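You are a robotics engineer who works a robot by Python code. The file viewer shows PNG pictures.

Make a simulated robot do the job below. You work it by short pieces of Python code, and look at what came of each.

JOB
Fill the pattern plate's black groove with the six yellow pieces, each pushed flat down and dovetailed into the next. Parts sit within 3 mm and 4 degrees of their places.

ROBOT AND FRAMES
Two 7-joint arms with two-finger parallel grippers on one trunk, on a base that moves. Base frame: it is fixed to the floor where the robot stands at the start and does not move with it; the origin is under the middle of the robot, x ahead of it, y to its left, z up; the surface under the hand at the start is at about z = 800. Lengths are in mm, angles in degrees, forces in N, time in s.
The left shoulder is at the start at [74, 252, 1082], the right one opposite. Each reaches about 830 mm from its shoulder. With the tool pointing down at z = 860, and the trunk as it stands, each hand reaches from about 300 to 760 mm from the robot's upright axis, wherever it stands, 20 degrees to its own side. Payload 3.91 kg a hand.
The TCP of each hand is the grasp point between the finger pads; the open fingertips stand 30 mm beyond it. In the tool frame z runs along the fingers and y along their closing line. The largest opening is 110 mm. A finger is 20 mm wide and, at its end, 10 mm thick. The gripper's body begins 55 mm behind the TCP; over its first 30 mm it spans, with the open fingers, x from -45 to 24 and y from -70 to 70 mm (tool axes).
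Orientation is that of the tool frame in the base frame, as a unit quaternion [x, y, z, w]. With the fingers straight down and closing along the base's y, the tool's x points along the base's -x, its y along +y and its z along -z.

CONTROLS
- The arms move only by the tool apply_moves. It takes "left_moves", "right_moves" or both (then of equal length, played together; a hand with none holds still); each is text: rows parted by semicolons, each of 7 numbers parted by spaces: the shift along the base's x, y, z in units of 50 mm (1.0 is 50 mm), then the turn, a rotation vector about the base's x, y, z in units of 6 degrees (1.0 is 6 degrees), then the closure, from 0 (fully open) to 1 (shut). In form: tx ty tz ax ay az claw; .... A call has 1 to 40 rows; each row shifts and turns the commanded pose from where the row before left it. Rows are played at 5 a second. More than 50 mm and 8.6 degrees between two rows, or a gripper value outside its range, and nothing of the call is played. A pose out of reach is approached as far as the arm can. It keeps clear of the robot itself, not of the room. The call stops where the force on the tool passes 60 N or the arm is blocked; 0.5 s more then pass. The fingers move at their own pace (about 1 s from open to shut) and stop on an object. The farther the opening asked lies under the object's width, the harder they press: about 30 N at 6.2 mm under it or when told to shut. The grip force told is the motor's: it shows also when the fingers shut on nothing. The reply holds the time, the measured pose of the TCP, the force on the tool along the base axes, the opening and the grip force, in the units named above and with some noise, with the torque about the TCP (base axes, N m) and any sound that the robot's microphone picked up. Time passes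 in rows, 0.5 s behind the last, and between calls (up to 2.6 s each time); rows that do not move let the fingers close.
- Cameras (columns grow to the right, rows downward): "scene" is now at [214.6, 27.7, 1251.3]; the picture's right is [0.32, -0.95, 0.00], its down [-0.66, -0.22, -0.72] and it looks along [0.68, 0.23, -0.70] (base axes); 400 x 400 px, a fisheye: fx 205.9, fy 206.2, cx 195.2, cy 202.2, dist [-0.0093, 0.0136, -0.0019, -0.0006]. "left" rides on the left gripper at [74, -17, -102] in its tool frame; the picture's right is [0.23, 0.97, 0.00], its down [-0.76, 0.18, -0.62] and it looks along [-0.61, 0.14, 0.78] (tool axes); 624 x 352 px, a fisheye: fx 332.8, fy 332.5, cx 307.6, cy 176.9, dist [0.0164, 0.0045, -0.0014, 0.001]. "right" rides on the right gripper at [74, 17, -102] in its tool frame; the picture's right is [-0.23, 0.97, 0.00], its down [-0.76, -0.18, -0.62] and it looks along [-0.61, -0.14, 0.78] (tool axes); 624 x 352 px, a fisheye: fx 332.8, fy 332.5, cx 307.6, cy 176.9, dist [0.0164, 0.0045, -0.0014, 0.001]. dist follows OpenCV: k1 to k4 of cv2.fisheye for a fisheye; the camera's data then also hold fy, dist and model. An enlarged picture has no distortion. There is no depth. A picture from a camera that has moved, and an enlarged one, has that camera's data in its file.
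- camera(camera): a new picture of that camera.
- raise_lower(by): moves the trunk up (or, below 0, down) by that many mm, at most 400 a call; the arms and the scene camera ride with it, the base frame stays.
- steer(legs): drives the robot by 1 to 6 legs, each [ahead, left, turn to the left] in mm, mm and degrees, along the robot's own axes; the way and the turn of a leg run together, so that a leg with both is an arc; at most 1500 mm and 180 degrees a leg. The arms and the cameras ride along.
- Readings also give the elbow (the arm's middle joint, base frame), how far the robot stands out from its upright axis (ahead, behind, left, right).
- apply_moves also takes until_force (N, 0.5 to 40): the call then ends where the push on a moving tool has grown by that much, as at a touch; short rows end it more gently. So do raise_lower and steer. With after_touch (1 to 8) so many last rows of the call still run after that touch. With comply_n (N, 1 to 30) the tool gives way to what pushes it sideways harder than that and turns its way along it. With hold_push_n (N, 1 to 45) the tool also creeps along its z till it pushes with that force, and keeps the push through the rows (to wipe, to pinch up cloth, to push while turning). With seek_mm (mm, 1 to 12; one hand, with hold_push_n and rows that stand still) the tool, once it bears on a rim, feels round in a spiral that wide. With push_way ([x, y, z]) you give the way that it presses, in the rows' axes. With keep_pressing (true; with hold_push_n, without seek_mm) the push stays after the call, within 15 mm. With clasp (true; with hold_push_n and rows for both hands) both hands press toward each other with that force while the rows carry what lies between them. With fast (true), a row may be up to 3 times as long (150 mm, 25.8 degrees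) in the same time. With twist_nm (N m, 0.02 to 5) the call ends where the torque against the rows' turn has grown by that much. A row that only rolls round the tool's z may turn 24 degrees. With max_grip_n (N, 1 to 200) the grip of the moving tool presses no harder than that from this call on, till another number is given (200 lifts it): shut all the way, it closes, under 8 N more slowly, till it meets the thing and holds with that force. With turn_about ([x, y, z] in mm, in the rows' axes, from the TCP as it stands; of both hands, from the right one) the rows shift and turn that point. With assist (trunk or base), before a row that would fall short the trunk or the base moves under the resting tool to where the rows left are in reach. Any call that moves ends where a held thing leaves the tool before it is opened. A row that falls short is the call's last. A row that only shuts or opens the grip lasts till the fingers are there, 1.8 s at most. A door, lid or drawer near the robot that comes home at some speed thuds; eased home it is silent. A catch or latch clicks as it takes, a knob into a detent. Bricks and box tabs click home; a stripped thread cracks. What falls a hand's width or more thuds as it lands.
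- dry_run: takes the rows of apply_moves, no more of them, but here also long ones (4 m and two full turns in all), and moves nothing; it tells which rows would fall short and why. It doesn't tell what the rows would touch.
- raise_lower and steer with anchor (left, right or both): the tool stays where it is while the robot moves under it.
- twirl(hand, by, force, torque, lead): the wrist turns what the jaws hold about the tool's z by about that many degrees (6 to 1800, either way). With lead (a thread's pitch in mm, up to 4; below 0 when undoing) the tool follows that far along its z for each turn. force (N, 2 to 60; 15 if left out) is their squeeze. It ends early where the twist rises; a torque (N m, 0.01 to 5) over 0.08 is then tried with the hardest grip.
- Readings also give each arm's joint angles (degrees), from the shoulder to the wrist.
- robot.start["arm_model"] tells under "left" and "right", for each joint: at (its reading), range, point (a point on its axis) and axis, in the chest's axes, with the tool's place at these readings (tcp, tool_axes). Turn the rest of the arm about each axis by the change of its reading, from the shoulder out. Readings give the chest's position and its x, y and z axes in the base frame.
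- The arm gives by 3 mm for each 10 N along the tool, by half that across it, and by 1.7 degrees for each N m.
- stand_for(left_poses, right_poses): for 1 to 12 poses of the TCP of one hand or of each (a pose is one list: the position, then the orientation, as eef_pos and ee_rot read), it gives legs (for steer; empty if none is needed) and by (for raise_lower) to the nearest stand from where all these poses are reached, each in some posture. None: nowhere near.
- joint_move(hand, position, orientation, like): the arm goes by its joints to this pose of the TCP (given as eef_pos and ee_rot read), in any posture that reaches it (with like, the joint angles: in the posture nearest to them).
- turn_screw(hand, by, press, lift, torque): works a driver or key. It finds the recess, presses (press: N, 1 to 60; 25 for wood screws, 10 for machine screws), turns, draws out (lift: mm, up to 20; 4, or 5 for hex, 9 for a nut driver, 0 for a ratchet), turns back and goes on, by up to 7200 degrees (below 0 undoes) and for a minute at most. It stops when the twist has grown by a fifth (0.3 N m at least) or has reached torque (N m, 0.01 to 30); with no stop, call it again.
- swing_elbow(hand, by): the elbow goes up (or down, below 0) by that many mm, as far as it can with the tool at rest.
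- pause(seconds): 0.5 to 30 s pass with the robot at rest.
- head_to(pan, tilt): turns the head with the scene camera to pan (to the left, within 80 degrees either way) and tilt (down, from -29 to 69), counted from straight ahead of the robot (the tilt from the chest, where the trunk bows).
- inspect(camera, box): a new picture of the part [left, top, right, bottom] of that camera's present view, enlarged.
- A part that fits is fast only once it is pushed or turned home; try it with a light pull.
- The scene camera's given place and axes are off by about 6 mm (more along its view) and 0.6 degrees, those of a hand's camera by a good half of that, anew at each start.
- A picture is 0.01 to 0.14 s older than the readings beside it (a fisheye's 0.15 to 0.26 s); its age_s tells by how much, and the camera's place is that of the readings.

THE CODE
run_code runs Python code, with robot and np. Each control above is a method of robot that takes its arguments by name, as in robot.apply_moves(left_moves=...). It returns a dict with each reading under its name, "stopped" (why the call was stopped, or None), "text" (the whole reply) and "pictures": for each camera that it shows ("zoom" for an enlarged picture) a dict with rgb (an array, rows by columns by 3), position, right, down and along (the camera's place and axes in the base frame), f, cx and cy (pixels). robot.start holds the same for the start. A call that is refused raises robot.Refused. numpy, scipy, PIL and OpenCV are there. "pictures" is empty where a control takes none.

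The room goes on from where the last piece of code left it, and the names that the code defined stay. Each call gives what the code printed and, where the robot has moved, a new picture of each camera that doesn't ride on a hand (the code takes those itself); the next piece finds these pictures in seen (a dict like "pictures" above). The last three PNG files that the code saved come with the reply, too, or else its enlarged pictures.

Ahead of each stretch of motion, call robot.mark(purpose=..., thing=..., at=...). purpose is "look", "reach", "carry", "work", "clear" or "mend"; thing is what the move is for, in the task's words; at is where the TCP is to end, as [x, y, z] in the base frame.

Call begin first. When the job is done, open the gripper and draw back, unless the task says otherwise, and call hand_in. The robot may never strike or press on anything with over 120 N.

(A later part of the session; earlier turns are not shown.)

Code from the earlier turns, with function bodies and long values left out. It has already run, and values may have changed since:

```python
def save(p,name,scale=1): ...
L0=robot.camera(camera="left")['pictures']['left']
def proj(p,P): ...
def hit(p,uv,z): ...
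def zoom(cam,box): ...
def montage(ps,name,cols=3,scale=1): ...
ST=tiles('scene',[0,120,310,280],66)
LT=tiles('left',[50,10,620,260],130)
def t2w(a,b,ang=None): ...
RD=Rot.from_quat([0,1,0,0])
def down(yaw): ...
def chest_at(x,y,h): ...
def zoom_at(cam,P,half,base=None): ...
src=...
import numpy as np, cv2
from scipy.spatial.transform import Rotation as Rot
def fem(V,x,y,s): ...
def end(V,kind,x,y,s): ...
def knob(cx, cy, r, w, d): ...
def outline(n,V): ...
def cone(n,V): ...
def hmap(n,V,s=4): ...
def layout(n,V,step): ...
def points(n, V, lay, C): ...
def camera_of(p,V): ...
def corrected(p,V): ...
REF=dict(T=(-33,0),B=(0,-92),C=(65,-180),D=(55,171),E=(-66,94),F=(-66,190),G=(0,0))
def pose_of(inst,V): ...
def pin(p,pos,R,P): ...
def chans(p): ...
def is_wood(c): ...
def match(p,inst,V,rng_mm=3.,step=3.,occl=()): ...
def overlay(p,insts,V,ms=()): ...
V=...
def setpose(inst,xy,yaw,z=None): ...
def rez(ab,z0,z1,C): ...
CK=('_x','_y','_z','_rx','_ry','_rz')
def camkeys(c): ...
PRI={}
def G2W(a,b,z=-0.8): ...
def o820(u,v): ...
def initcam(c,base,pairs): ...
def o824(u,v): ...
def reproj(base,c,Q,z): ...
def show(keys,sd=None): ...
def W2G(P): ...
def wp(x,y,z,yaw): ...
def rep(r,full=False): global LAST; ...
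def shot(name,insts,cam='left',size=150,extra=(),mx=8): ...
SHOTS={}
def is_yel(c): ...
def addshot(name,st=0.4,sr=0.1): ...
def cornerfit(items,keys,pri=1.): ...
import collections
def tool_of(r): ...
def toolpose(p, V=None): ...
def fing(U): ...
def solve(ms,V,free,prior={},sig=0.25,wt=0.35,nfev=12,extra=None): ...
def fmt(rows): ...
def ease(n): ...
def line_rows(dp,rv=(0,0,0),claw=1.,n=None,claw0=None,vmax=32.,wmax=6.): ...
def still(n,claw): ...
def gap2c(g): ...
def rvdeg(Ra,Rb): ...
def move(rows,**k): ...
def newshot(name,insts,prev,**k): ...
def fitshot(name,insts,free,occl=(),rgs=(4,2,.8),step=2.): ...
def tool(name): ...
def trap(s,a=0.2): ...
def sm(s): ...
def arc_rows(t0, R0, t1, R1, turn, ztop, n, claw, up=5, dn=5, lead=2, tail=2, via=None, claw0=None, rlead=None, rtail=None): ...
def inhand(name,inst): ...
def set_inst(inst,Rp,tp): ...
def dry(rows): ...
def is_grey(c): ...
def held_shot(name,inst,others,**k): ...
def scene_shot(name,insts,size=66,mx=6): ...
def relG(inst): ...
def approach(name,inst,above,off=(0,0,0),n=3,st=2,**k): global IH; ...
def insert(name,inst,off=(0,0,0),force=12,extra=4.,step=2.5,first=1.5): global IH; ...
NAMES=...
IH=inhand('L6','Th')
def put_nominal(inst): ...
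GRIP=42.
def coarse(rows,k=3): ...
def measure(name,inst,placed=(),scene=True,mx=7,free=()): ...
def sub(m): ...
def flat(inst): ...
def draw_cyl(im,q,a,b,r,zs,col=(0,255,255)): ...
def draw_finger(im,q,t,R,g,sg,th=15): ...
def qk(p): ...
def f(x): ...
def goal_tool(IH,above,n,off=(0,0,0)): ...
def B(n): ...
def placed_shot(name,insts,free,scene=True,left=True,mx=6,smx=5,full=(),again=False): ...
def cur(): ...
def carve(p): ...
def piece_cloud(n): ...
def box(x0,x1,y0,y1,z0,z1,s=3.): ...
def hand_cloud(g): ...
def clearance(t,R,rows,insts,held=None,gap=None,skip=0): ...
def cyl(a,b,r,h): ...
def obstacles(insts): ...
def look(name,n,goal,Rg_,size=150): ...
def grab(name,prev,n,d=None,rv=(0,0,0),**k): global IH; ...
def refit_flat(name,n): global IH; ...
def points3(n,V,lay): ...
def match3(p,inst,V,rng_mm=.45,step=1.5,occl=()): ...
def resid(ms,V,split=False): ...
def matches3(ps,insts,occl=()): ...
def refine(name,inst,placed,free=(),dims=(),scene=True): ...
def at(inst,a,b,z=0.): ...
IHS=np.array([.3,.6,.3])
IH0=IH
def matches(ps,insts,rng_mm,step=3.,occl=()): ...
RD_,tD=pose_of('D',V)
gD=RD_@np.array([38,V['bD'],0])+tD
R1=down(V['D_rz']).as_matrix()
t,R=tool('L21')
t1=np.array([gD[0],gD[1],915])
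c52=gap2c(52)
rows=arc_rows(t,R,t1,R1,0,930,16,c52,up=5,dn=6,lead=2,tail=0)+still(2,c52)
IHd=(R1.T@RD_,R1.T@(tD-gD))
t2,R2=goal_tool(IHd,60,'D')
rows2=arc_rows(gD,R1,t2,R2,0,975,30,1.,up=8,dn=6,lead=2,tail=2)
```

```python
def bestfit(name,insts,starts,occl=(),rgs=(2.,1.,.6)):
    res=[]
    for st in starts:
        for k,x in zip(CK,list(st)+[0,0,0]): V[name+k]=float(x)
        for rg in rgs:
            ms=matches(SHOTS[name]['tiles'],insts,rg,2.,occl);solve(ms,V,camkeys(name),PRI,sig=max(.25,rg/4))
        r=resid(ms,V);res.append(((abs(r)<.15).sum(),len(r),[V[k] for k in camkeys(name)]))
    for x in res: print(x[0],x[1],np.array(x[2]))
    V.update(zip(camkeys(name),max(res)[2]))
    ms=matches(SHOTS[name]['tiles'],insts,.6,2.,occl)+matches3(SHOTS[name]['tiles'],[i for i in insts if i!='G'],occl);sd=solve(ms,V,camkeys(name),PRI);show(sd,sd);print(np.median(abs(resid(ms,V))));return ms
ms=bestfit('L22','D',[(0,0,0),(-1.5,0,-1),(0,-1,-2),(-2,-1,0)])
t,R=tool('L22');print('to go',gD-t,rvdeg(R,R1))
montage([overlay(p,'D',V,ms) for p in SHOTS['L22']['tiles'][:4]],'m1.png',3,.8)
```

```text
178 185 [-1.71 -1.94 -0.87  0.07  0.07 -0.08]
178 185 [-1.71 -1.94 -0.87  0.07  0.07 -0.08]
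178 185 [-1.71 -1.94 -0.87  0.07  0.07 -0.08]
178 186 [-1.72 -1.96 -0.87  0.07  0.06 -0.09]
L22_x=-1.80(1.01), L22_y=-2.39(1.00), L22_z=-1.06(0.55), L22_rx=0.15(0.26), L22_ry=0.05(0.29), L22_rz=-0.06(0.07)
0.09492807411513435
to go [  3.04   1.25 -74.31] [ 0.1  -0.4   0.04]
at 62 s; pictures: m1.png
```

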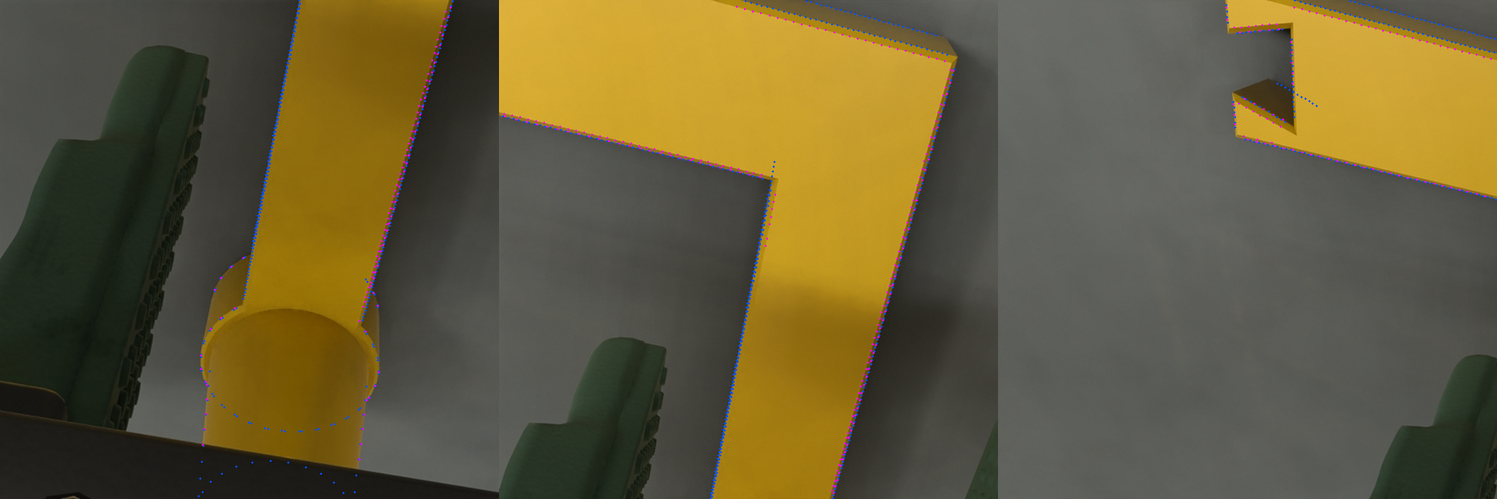

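```python
r=move(line_rows(gD-t,rvdeg(R,R1)*.6,c52,n=5)+still(2,c52))
s=newshot('L23','D','L22',size=190,mx=4);ms=bestfit('L23','D',[(-1.8,-2,-1),(0,-1,0),(-2,-1,1)])
t,R=tool('L23');print('to go',gD-t,rvdeg(R,R1))
save(SHOTS['L23']['base'],'b.png',1.5)
```

```text
t 63.9 pos [797.9, -30.6, 840.8] rpy [-0.05  0.36 19.58] F [0.3, 0.1, -0.9] M [0.03, -0.04, 0.01] gap 51.7 0.1 q [112.6, 5.5, -83.3, 52.7, 80.2, -89.5, 66.3] stopped None
   > left_mean force: [-0.38, -0.04, -0.32]
   > left joints allow a turn about the tool's z of: [230.0, -110.0]
134 175 [-1.03 -1.27 -0.44 -0.12  0.16  0.03]
136 176 [-1.04 -1.26 -0.44 -0.12  0.16  0.03]
134 175 [-1.03 -1.27 -0.44 -0.12  0.16  0.03]
L23_x=-1.23(0.51), L23_y=-1.77(0.52), L23_z=-0.42(0.35), L23_rx=0.00(0.20), L23_ry=0.09(0.23), L23_rz=0.01(0.10)
0.09429281983357615
to go [-0.37  0.11  0.05] [ 0.12 -0.29 -0.01]
at 64 s; pictures: scene, b.png
```

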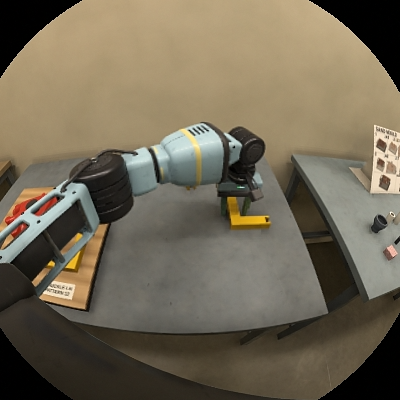

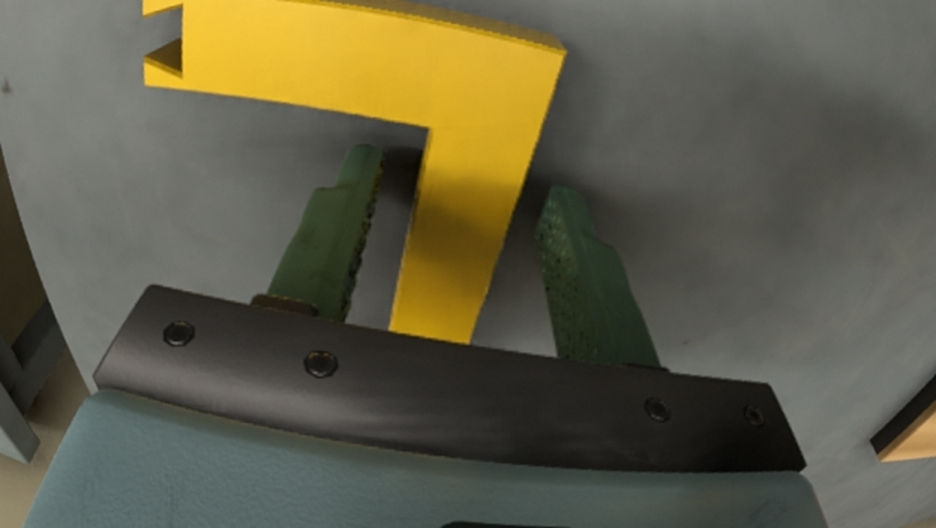

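```python
grab('L24','L23','D');ms=refit_flat('L24','D')
t,R=tool('L24');t1,R1=goal_tool(IH,60,'D',(0,2,0))
rows=arc_rows(t,R,t1,R1,0,972,29,1.,up=8,dn=7,lead=2,tail=2);dry(rows)
clearance(t,R,rows,['E','F','Bp','Tp','Cp'],('D',IH),29.4)
```

```text
t 64.7 pos [798.0, -30.5, 840.6] rpy [-0.05  0.36 19.58] F [-0.1, 0.2, 0.1] M [-0.05, 0.0, 0.03] gap 28.7 29.4 q [112.6, 5.5, -83.3, 52.8, 80.2, -89.5, 66.3] stopped None
   > left_mean force: [-0.23, 0.09, 0.12]
   > left joints allow a turn about the tool's z of: [230.0, -110.0]
{'Dh': 383} med 0.069
Dh_x=816.31(0.17), Dh_y=-22.73(0.15), Dh_z=791.82(0.64), Dh_rx=0.55(0.50), Dh_ry=-6.40(0.33), Dh_rz=19.29(0.13)
in hand [-22.86   1.3   47.38] [ 1.58 -6.5   0.17]
{'Dh': 282} med 0.049
Dh_x=812.83(0.17), Dh_y=-23.08(0.20), Dh_z=790.92(0.53), Dh_rx=-0.05(0.14), Dh_ry=0.02(0.15), Dh_rz=19.48(0.10)
in hand [-19.46   2.14  48.29] [ 0.02 -0.24  0.07]
turn 0.0 maxstep 45.0 mm 0.0 deg
every row is in reach
{('piece', 'Cp'): (36.0, 15), ('piece', 'Bp'): (26.0, 19), ('piece', 'casting'): (11.2, 28)}
at 65 s; pictures: scene, b.png
```

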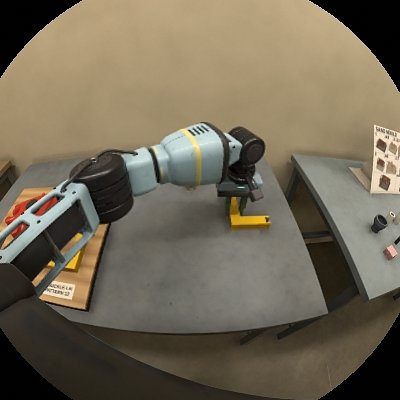

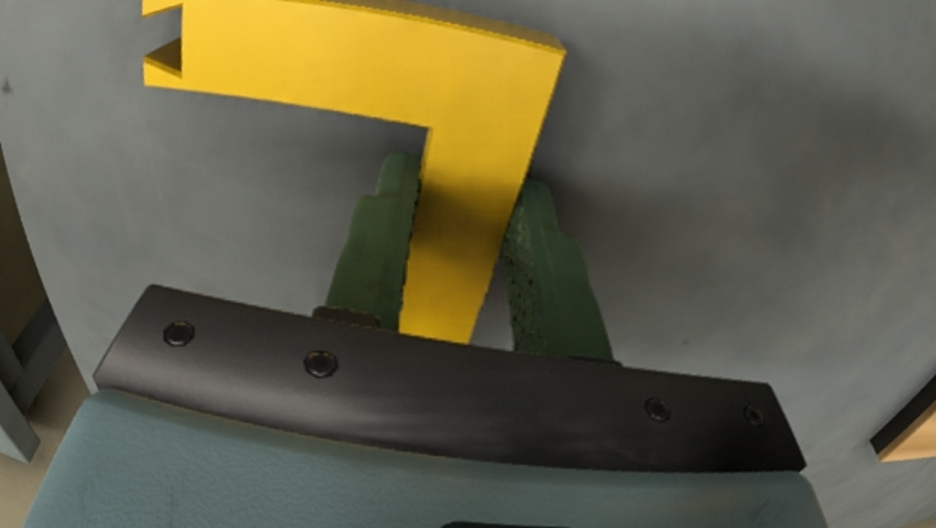

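```python
def fit_held(name,prev,n,rgs=(1.,.6,.6)):
    global IH
    inst=n+'h';I=inhand(prev,n);t,R=tool(name);set_inst(inst,R@I[0],t+R@I[1]);pri={inst+'_rx':(V[inst+'_rx'],.2),inst+'_ry':(V[inst+'_ry'],.2)};tl=SHOTS[name]['tiles']
    for i,rg in enumerate(rgs):
        ms=matches(tl,[inst],rg,1.5)+(matches3(tl,[inst]) if i else []);sd=solve(ms,V,camkeys(inst),pri)
    show(sd,sd);r=resid(ms,V);print(len(r),np.median(abs(r)))
    IH=inhand(name,inst);print('in hand',IH[0]@np.array([*REF[n],0])+IH[1],Rot.from_matrix(IH[0]@RD.as_matrix().T).as_euler('xyz',degrees=True));return ms
ms=fit_held('L24','L23','D');montage([overlay(p,['Dh'],V,ms) for p in SHOTS['L24']['tiles'][:3]],'m0.png',3,.8)
ih=IH[0]@np.array([*REF['D'],0])+IH[1];assert abs(ih[2]-42)<1.5
t,R=tool('L24');t1,R1=goal_tool(IH,60,'D',(0,2,0))
rows=arc_rows(t,R,t1,R1,0,972,29,1.,up=8,dn=7,lead=2,tail=2);dry(rows)
clearance(t,R,rows,['E','F','Bp','Tp','Cp'],('D',IH),29.4)
robot.mark(purpose="carry",thing=NAMES['D'],at=list(map(float,goal_tool(IH,-7,'D')[0])))
r=move(rows+still(2,1.));print(r['left_elbow'])
IH0=IH
def measure2(name,inst,placed,free=(),scene=True,dims=(),mx=7,sprev=None):
    held_shot(name,inst,['G']+list(placed),size=190,mx=mx);occ=[inst]+list(placed)
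    for rg in (3,1.5,.8):
        ms=matches(SHOTS[name]['tiles'],['G']+list(placed),rg,3.,occ);ms=[sub(m) if rg>1 else m for m in ms];ms=[m for m in ms if len(m['idx'])];sd=solve(ms,V,camkeys(name),PRI,sig=max(.25,rg/4))
        t,R=tool(name);set_inst(inst,R@IH[0],t+R@IH[1])
    show(sd,sd)
    if scene:
        scene_shot('S'+name,['G',inst],mx=5)
        if sprev:
            for k in CK: V['S'+name+k]=V[sprev+k]
        for rg in (3,1.5,.8):
            ms=[sub(m) for m in matches(SHOTS['S'+name]['tiles'],['G']+list(placed),rg,3.,occ)];ms=[m for m in ms if len(m['idx'])];sd=solve(ms,V,camkeys('S'+name),PRI,sig=max(.25,rg/4))
        show(sd,sd)
    return refine(name,inst,placed,free,dims,scene)
ms=measure2('L25','Dh',['Tp','Bp','Cp'],free=['Tp','Bp','Cp'])
save(SHOTS['L25']['base'],'b.png',2);montage([overlay(p,['Dh','Tp','G'],V,ms) for p in SHOTS['SL25']['tiles'][:6]],'m1.png',3,1.2)
```

```text
Dh_x=810.95(0.16), Dh_y=-25.34(0.10), Dh_z=797.10(0.32), Dh_rx=-0.18(0.18), Dh_ry=0.06(0.19), Dh_rz=19.46(0.10)
390 0.09148444044779784
in hand [-16.9    0.63  42.13] [ 0.13 -0.17  0.09]
turn 0.1 maxstep 45.0 mm 0.0 deg
every row is in reach
{('piece', 'Bp'): (32.2, 17), ('piece', 'casting'): (11.2, 28)}
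t 71.3 pos [396.1, 646.7, 923.8] rpy [-0.19  0.26 19.58] F [-0.6, 0.1, -2.1] M [0.01, 0.07, -0.02] gap 28.6 29.7 q [116.6, 113.3, -82.7, 88.0, 91.9, -93.6, -5.7] stopped None
   > left_mean force: [0.23, 0.11, -1.53]
   > left joints allow a turn about the tool's z of: [160.0, -170.0]
[132.8, 489.8, 1095.9]
L25_x=0.78(1.28), L25_y=0.56(1.33), L25_z=-1.01(0.97), L25_rx=0.27(0.33), L25_ry=-0.37(0.36), L25_rz=-0.21(0.15)
SL25_x=0.18(1.24), SL25_y=-0.42(0.44), SL25_z=-1.11(1.07), SL25_rx=0.03(0.06), SL25_ry=-0.04(0.13), SL25_rz=0.08(0.05)
{'lG': (53, -0.16, 0.17), 'lTp': (80, -0.05, 0.06), 'lBp': (3, 0.0, 0.41), 'sG': (211, 0.08, 0.26), 'sTp': (112, -0.08, 0.11), 'sBp': (106, -0.08, 0.15), 'sCp': (91, -0.02, 0.06), 'lDh': (568, -0.02, 0.04), 'sDh': (163, -0.01, 0.05), 'lDh3': (404, 0.02, 0.06), 'lTp3': (46, -0.17, 0.17), 'lBp3': (3, 0.13, 0.13)}
Dh_x=414.90(0.24), Dh_y=654.12(0.32), Dh_z=880.52(0.27), Dh_rx=-0.00(0.16), Dh_ry=-0.14(0.21), Dh_rz=19.32(0.11)
in hand [-16.84   0.7   42.04] [ 0.23 -0.05  0.03]
REL Dh [ 5.62  1.81 60.11] [-0.05 -0.14 -0.19]
REL Tp [ 0.59 -0.7  -6.97] [ 0.    0.   -0.33]
REL Bp [ 0.52 -0.85 -6.97] [0.   0.   0.09]
REL Cp [ 0.44 -0.67 -6.97] [0.   0.   0.15]
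at 71 s; pictures: scene, m0.png, b.png, m1.png
```

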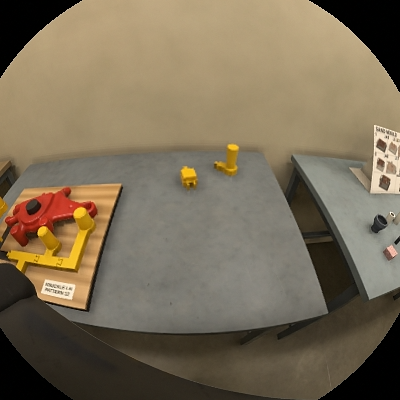

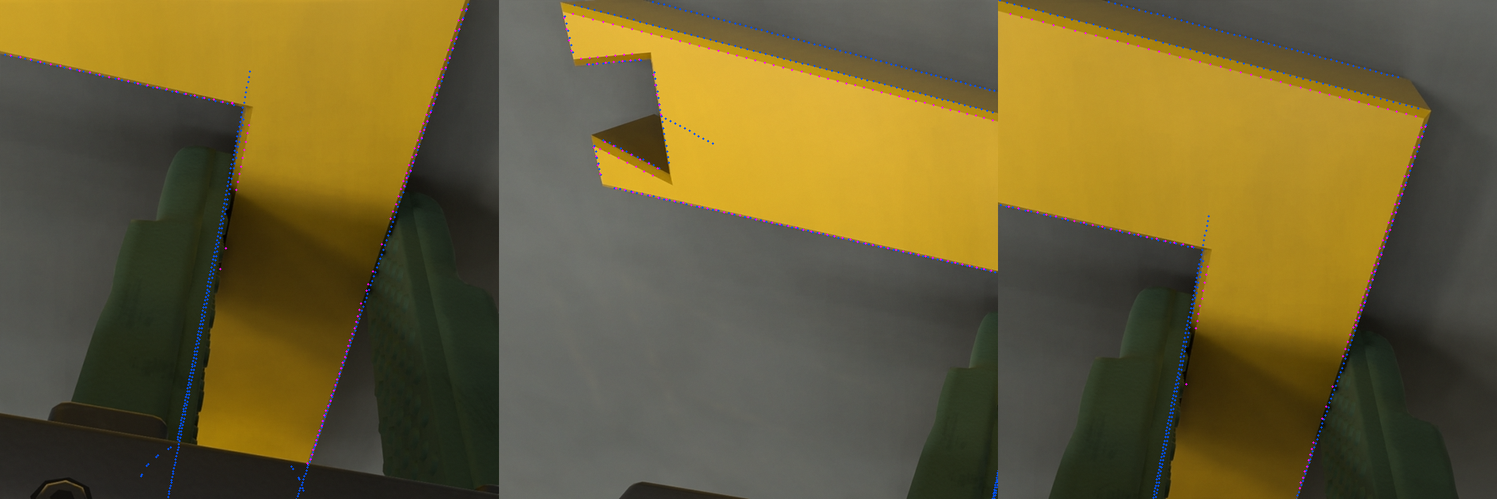

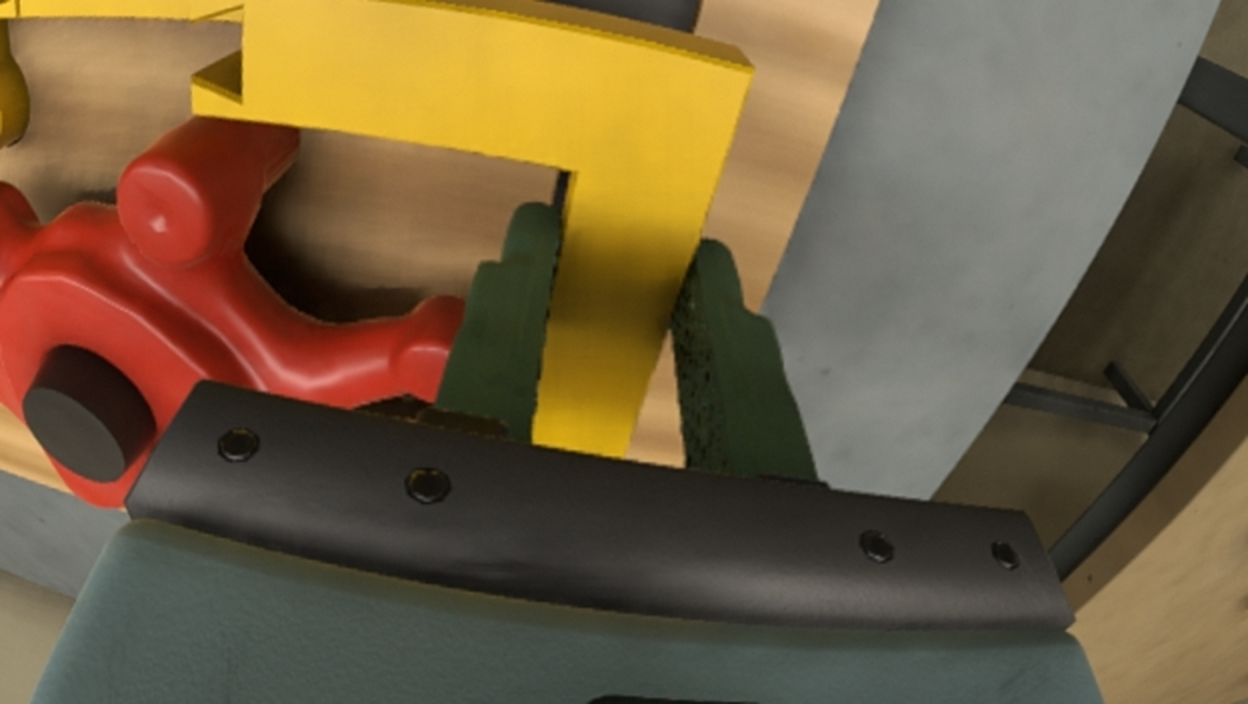

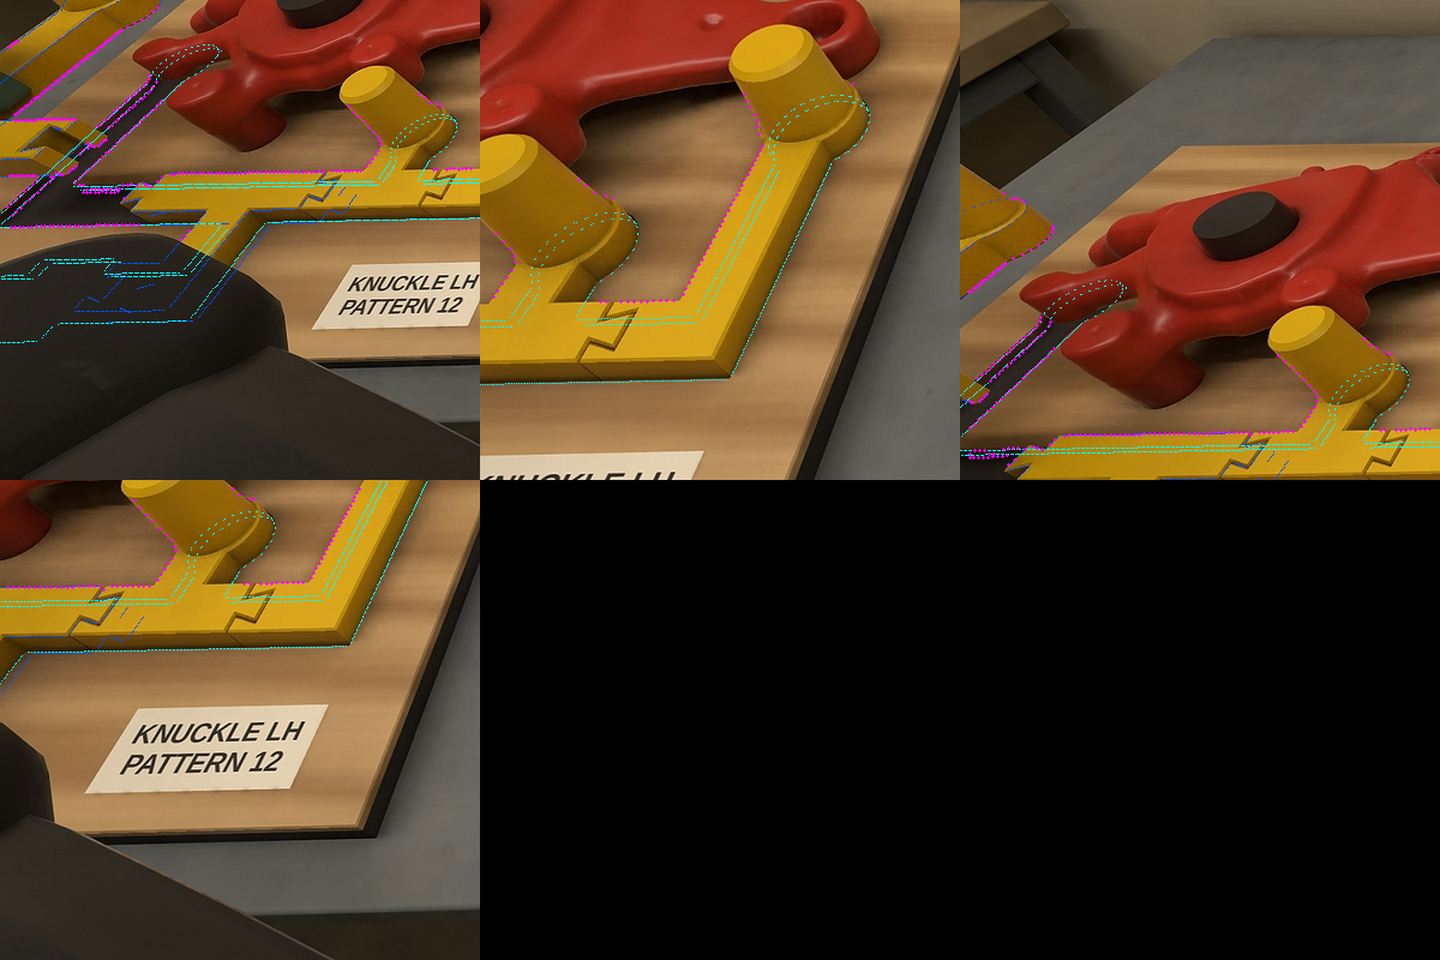

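```python
_outline0=outline;_pose0=pose_of
def outline(n,V):
    if n=='P': return np.array([(V['Pa0'],V['Pb0']),(V['Pa0'],V['Pb1']),(V['Pa1'],V['Pb1']),(V['Pa1'],V['Pb0'])],float)
    return _outline0(n,V)
def pose_of(inst,V): return _pose0('G' if inst=='P' else inst,V)
i0=src.index('def points(');i1=src.index('def camera_of');j0=src.index('def match(');j1=src.index('def resid(')
exec((src[i0:i1]+src[j0:j1]).replace("n=='G'","n in 'GP'").replace("n!='G'","n not in 'GP'").replace("((K==6)&(S<0.15))","((K==6)&((S<0.15)|(n=='P')))"))
L0c=corrected(dict(L0,cam='left',shot='left0'),V)
def o820b(u,v): return np.r_[t2w(880-v/2.5,600-u/2.5,19.3),820]
for uv in [(146,1090),(1333,1080),(130,18)]: print(W2G(hit(L0c,proj(L0,o820b(*uv)),V['G_z']-1)))
c1=W2G(hit(L0c,proj(L0,o820b(146,1090)),V['G_z']-1));c2=W2G(hit(L0c,proj(L0,o820b(1333,1080)),V['G_z']-1));c3=W2G(hit(L0c,proj(L0,o820b(130,18)),V['G_z']-1))
V.update(Pa0=(c1[0]+c2[0])/2,Pa1=c3[0],Pb0=c2[1],Pb1=c1[1])
for nm,tl in (('left0',LT),('scene0',ST),('L4',SHOTS['L4']['tiles']),('all',LT+SHOTS['L4']['tiles'])):
    for rg in (2,.8):
        ms=matches(tl,['P'],rg,5.);sd=solve(ms,V,['Pa0','Pa1','Pb0','Pb1'],sig=max(.25,rg/4))
    print(nm,end=' ');show(sd,sd)
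for k in CK: V['L25'+k]*=1
def refine(name,inst,placed,free=(),dims=(),scene=True):
    tl=SHOTS[name]['tiles']+(SHOTS['S'+name]['tiles'] if scene else []);occ=[inst]+list(placed)
    fr=camkeys(name)+camkeys(inst)+(camkeys('S'+name) if scene else [])+list(dims)
    for i in free: fr+=[i+'_x',i+'_y',i+'_rz']
    pri=dict(PRI);pri.update({k:(V[k],.3) for k in dims});pri.update({i+k:(V[i+k],.2) for i in free for k in ('_x','_y','_rz')})
    def ex(U):
        t,R=toolpose(SHOTS[name]['base'],U);Rp,tp=pose_of(inst,U)
        return np.degrees(Rot.from_matrix(R.T@Rp@IH0[0].T).as_rotvec())/IHS
    for it in range(2):
        ms=matches(tl,['G']+list(placed),.6,3.,occ)+matches(tl,['P'],.8,8.,occ)+matches(tl,[inst],.6,1.5,occ)
        ms=[sub(m) if m['p']['cam']=='scene' else m for m in ms];ms=[m for m in ms if len(m['idx'])]+matches3(tl,occ,occ)
        sd=solve(ms,V,fr,pri,extra=ex)
    rs=resid(ms,V,True);d=collections.defaultdict(list)
    for m,x in zip(ms,rs): d[m['p']['cam'][0]+m['inst']+('3' if m.get('k3') else '')]+=list(x)
    print({k:(len(x),round(float(np.median(x)),2),round(float(np.median(np.abs(x))),2)) for k,x in d.items()});show(camkeys(inst)+list(dims),sd)
    I=inhand(name,inst);print('in hand',I[0]@np.array([*REF[inst[0]],0])+I[1],Rot.from_matrix(I[0]@RD.as_matrix().T).as_euler('xyz',degrees=True))
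    for i in [inst]+list(free): print('REL',i,*relG(i))
    return ms
def more(name,cam,boxes):
    for bx in boxes:
        p=zoom(cam,bx);p['cam']=cam;p['shot']=name;SHOTS[name]['tiles'].append(p)
more('L25','left',[[330,0,520,190]]);more('SL25','scene',[[0,235,34,269],[0,195,34,229],[0,250,34,284]])
ms=refine('L25','Dh',['Tp','Bp','Cp'],free=['Tp','Bp','Cp'])
print('T tenon',at('Tp',0,77,24),'D socket',at('Dh',0,77),'D riser',at('Dh',134,170))
```

```text
[-104.57  240.57   -1.  ]
[-104.34 -239.77   -1.  ]
[325.02 240.02  -1.  ]
left0 Pa0=-106.55(0.07), Pa1=324.85(0.18), Pb0=-239.88(0.07), Pb1=240.79(0.07)
scene0 Pa0=-108.34(0.08), Pa1=324.61(0.13), Pb0=-241.62(0.05), Pb1=240.33(0.09)
L4 Pa0=-110.93(100.00), Pa1=325.76(100.00), Pb0=-240.83(0.25), Pb1=240.80(0.22)
all Pa0=-18.61(99.98), Pa1=324.85(0.18), Pb0=-239.86(0.08), Pb1=240.76(0.08)
{'lG': (82, -0.14, 0.17), 'lTp': (80, -0.05, 0.05), 'lBp': (2, -0.45, 0.45), 'sG': (471, 0.16, 0.23), 'sTp': (206, -0.08, 0.11), 'sBp': (106, -0.09, 0.16), 'sCp': (91, -0.03, 0.06), 'lP': (25, -0.04, 0.04), 'sP': (140, 0.03, 0.09), 'lDh': (625, -0.02, 0.04), 'sDh': (275, -0.02, 0.09), 'lDh3': (441, 0.05, 0.08), 'lTp3': (52, -0.22, 0.22), 'lBp3': (2, -0.03, 0.03)}
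Dh_x=414.98(0.17), Dh_y=654.15(0.28), Dh_z=880.71(0.22), Dh_rx=0.14(0.12), Dh_ry=0.03(0.16), Dh_rz=19.35(0.08)
in hand [-16.84   0.72  42.14] [ 0.28 -0.04  0.03]
REL Dh [ 5.71  1.81 60.29] [ 0.14 -0.02 -0.16]
REL Tp [ 0.59 -0.66 -6.97] [ 0.    0.   -0.33]
REL Bp [ 0.55 -0.85 -6.97] [0.   0.   0.06]
REL Cp [ 0.44 -0.76 -6.97] [0.   0.   0.15]
T tenon [ 1.04 -0.85 17.03] D socket [ 5.45  1.97 60.04] D riser [ 5.71  1.59 60.32]
at 71 s; pictures: 432_zoom.png, 433_zoom.png, 434_zoom.png
```

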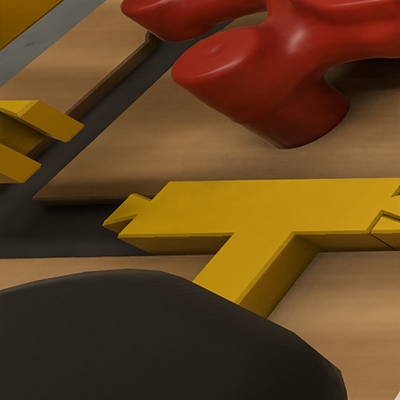

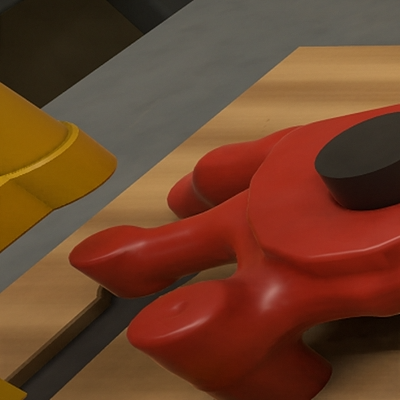

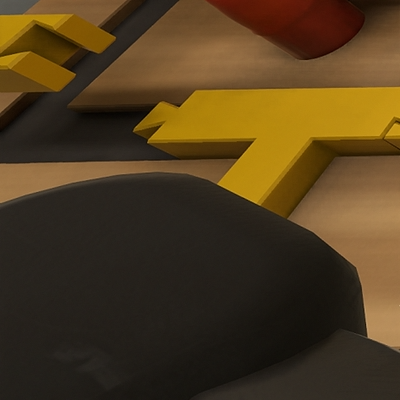

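```python
V.update(Pa0=-105.,Pb0=-239.9,Pb1=240.65,Pa1=324.8)
exec((src[i0:i1]+src[j0:j1]).replace("n=='G'","n in 'GP'").replace("n!='G'","n not in 'GP'").replace("((K==6)&(S<0.15))","((K==6)&((S<0.15)|(n=='P')))|((S>-.02)&(n=='P'))"))
IH=inhand('L25','Dh');t,R=tool('L25');t1,R1=goal_tool(IH,20,'D',(0.4,-.1,0));d=t1-t;rv=rvdeg(R,R1);print(d,rv)
wz=np.diff(ease(5));wx=np.array([.35,.45,.2,0,0])
r=move([[d[0]*a/50,d[1]*a/50,d[2]*b/50,*(rv*a/6),1.] for a,b in zip(wx,wz)]+still(2,1.))
ms=measure2('L26','Dh',['Tp','Bp','Cp'],sprev='SL25')
more('L26','left',[[380,0,570,190]]);more('SL26','scene',[[0,235,34,269],[0,195,34,229],[0,250,34,284]])
ms=refine('L26','Dh',['Tp','Bp','Cp'],free=['Tp','Bp','Cp'])
print('T tenon',at('Tp',0,77,24),'D socket',at('Dh',0,77),'D corner',at('Dh',0,170),'D riser',at('Dh',134,170))
save(SHOTS['L26']['base'],'b.png',2);p=zoom_at('left',G2W(3,77,22),55);p['cam']='left';p['shot']='L26';montage([p,overlay(p,['Tp','Dh'],V)],'z.png',2,1.2)
montage([overlay(p,['Dh','Tp','G'],V,ms) for p in SHOTS['SL26']['tiles'][-3:]],'m1.png',3,1.3)
```

```text
[ -4.37  -3.52 -40.3 ] [-0.14 -0.03  0.16]
t 72.7 pos [390.6, 643.8, 884.0] rpy [-0.19  0.26 19.58] F [0.4, -0.2, -1.5] M [-0.01, 0.05, -0.03] gap 28.6 30.3 q [115.6, 114.3, -89.1, 89.5, 92.6, -86.3, -5.4] stopped None
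   > left_mean force: [0.19, 0.42, -1.71]
   > left joints allow a turn about the tool's z of: [160.0, -170.0]
L26_x=2.11(1.00), L26_y=-0.21(1.14), L26_z=-0.36(0.86), L26_rx=0.18(0.33), L26_ry=-0.45(0.33), L26_rz=-0.31(0.10)
SL26_x=0.22(1.20), SL26_y=-0.99(0.39), SL26_z=-0.28(1.00), SL26_rx=0.01(0.06), SL26_ry=-0.01(0.13), SL26_rz=0.06(0.05)
{'lG': (78, -0.11, 0.12), 'lTp': (54, 0.04, 0.05), 'sG': (158, 0.04, 0.08), 'sTp': (110, -0.09, 0.11), 'sBp': (116, -0.12, 0.17), 'sCp': (91, -0.0, 0.04), 'lP': (9, -0.04, 0.04), 'sP': (56, 0.0, 0.06), 'lDh': (624, -0.03, 0.04), 'sDh': (256, -0.09, 0.18), 'lDh3': (332, -0.0, 0.03), 'lTp3': (36, -0.1, 0.11)}
Dh_x=410.20(0.14), Dh_y=650.90(0.35), Dh_z=841.36(0.22), Dh_rx=-0.34(0.20), Dh_ry=-0.20(0.20), Dh_rz=19.21(0.10)
in hand [-16.78   0.68  42.31] [0.27 0.17 0.06]
REL Dh [ 0.11  0.34 20.94] [-0.38 -0.08 -0.31]
{'lG': (80, -0.08, 0.1), 'lTp': (53, -0.01, 0.05), 'sG': (362, 0.02, 0.13), 'sTp': (199, -0.07, 0.09), 'sBp': (116, -0.12, 0.16), 'sCp': (91, -0.01, 0.03), 'lP': (27, -0.01, 0.1), 'sP': (79, 0.01, 0.11), 'lDh': (623, -0.01, 0.03), 'sDh': (481, -0.05, 0.2), 'lDh3': (331, -0.01, 0.04), 'lTp3': (32, -0.31, 0.31)}
Dh_x=410.23(0.13), Dh_y=650.77(0.31), Dh_z=841.24(0.23), Dh_rx=0.08(0.12), Dh_ry=-0.16(0.18), Dh_rz=19.35(0.08)
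in hand [-16.81   0.72  42.2 ] [0.22 0.06 0.03]
REL Dh [ 0.1   0.22 20.82] [ 0.03 -0.18 -0.16]
REL Tp [ 0.52 -0.63 -6.97] [ 0.    0.   -0.23]
REL Bp [ 0.57 -0.87 -6.97] [0.   0.   0.04]
REL Cp [ 0.47 -0.88 -6.97] [0.   0.   0.14]
T tenon [ 0.82 -0.77 17.03] D socket [-0.16  0.37 20.61] D corner [ 0.1   0.37 20.66] D riser [ 0.1  -0.   21.07]
at 73 s; pictures: scene, b.png, z.png, m1.png
```

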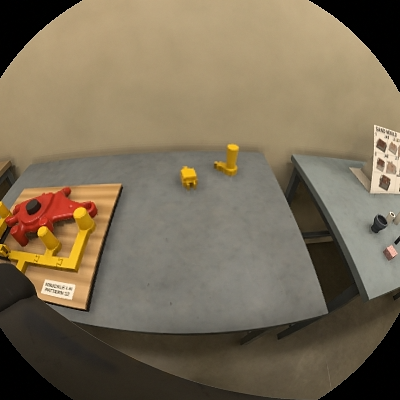

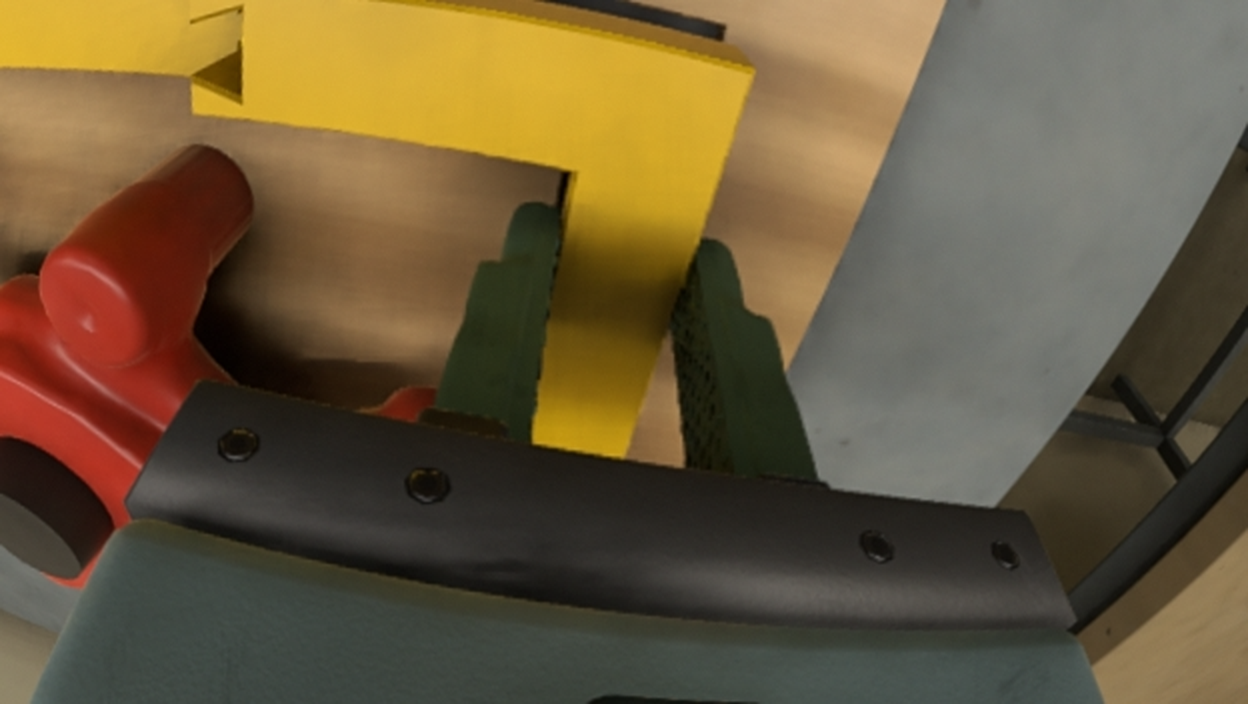

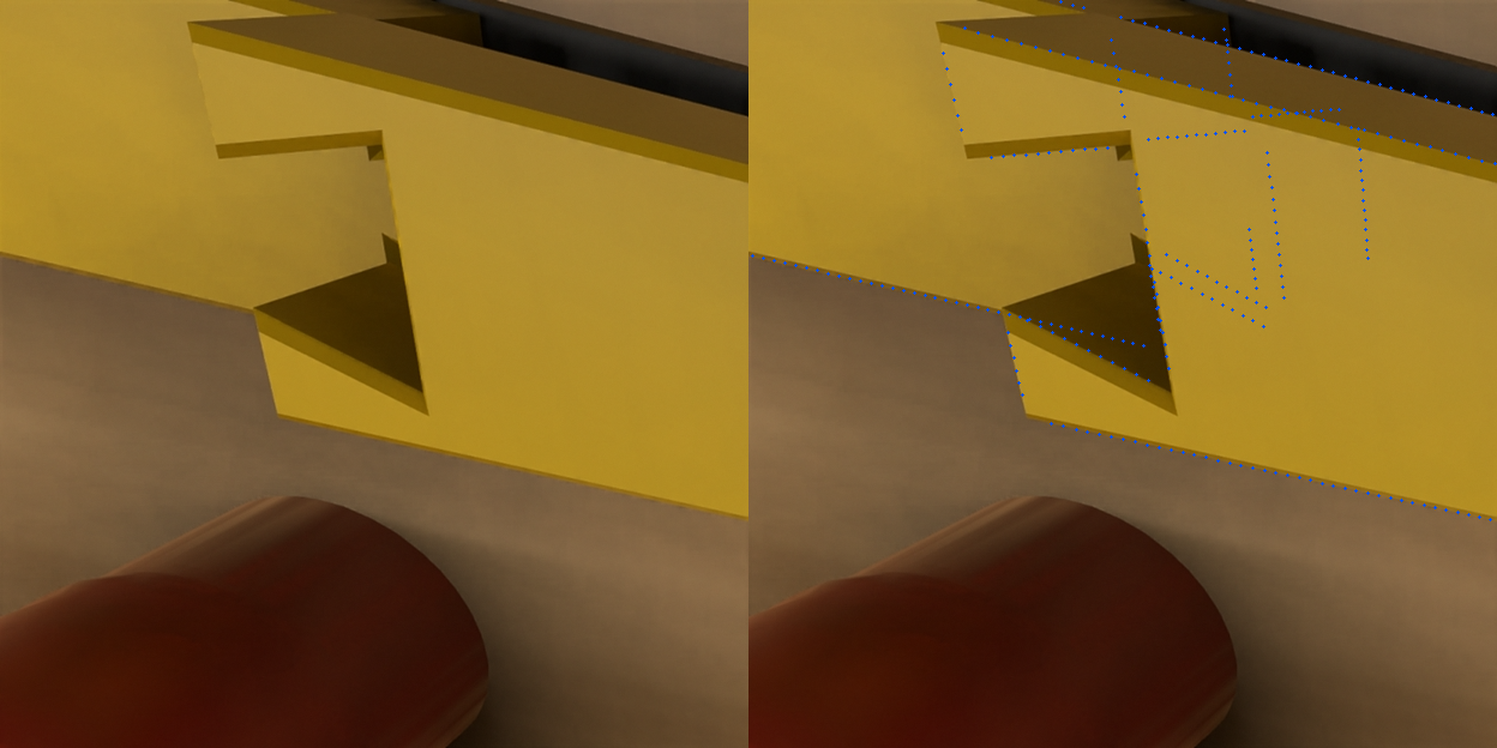

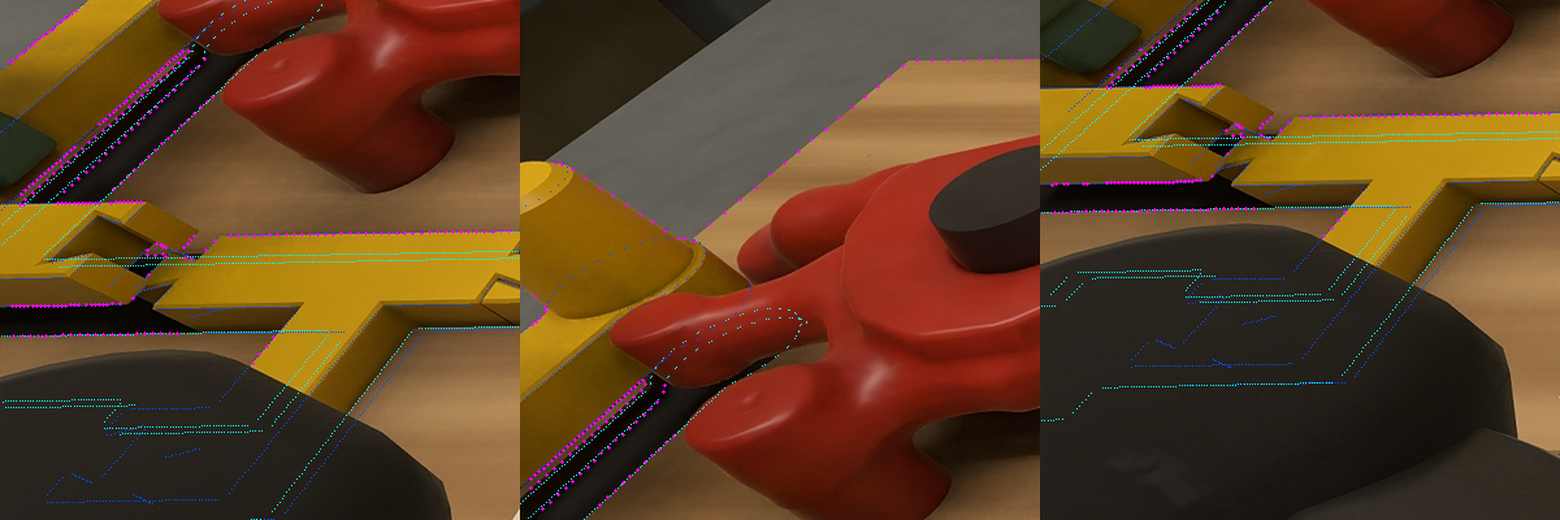

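```python
r=insert('L26','Dh',(0.4,-.4,0.1),force=8,extra=1.8,step=3.,first=1.5)
IH0=IH
ms=measure2('L27','Dh',['Tp','Bp','Cp'],sprev='SL26')
more('L27','left',[[380,0,570,190]]);more('SL27','scene',[[0,235,34,269],[0,195,34,229]])
ms=refine('L27','Dh',['Tp','Bp','Cp'],free=['Tp'])
print('T tenon',at('Tp',0,77,24),'D socket',at('Dh',0,77),'D corner',at('Dh',0,170),'D riser',at('Dh',134,170))
save(SHOTS['L27']['base'],'b.png',2)
montage([overlay(p,['Dh','Tp'],V,ms) for p in SHOTS['SL27']['tiles'][-2:]],'m1.png',2,1.6)
```

```text
delta [  0.63  -0.48 -27.73] [-0.08  0.16  0.26] seat z reading 856.2677658707541
t 75.5 pos [390.5, 642.3, 855.7] rpy [-0.21  0.15 19.81] F [0.0, -0.7, 2.6] M [0.04, 0.12, 0.0] gap 28.6 30.5 q [114.7, 113.7, -93.5, 89.2, 92.9, -81.1, -4.9] stopped None
   > left_mean force: [-0.04, 0.04, 2.72]
   > left joints allow a turn about the tool's z of: [160.0, -170.0]
L27_x=1.79(0.95), L27_y=0.81(1.04), L27_z=-0.75(1.14), L27_rx=0.33(0.40), L27_ry=-0.41(0.39), L27_rz=-0.19(0.24)
SL27_x=0.28(1.33), SL27_y=-0.95(1.12), SL27_z=-0.23(1.39), SL27_rx=-0.01(0.13), SL27_ry=0.00(0.15), SL27_rz=0.05(0.08)
{'lG': (27, -0.37, 0.37), 'lTp': (62, -0.04, 0.07), 'sTp': (101, 0.02, 0.05), 'sBp': (116, -0.13, 0.15), 'sCp': (91, -0.01, 0.05), 'sP': (77, -0.0, 0.05), 'lDh': (385, -0.05, 0.05), 'sDh': (241, -0.02, 0.1), 'lDh3': (305, 0.0, 0.03), 'lTp3': (81, -0.07, 0.07)}
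Dh_x=410.57(0.20), Dh_y=650.47(0.20), Dh_z=813.64(0.19), Dh_rx=0.21(0.20), Dh_ry=0.26(0.18), Dh_rz=19.78(0.12)
in hand [-16.57   0.8   42.06] [-0.05  0.42  0.04]
REL Dh [ 0.32 -0.19 -6.77] [0.28 0.17 0.26]
{'lG': (57, -0.14, 0.15), 'lTp': (63, -0.05, 0.08), 'sTp': (141, 0.0, 0.05), 'sBp': (116, -0.08, 0.12), 'sCp': (91, -0.01, 0.04), 'lP': (17, -0.01, 0.07), 'sP': (111, 0.03, 0.08), 'lDh': (386, -0.04, 0.04), 'sDh': (356, -0.03, 0.09), 'lDh3': (305, 0.01, 0.03), 'lTp3': (81, -0.06, 0.07)}
Dh_x=410.77(0.17), Dh_y=650.64(0.18), Dh_z=813.69(0.18), Dh_rx=0.24(0.17), Dh_ry=0.37(0.16), Dh_rz=19.76(0.09)
in hand [-16.59   0.81  42.14] [-0.03  0.41  0.05]
REL Dh [ 0.57 -0.09 -6.73] [0.36 0.27 0.25]
REL Tp [ 0.72 -0.59 -6.97] [ 0.    0.   -0.28]
T tenon [ 1.09 -0.75 17.03] D socket [ 0.98 -0.32 -7.05] D corner [ 0.57 -0.33 -6.48] D riser [ 0.57  0.26 -7.1 ]
at 76 s; pictures: scene, b.png, m1.png
```

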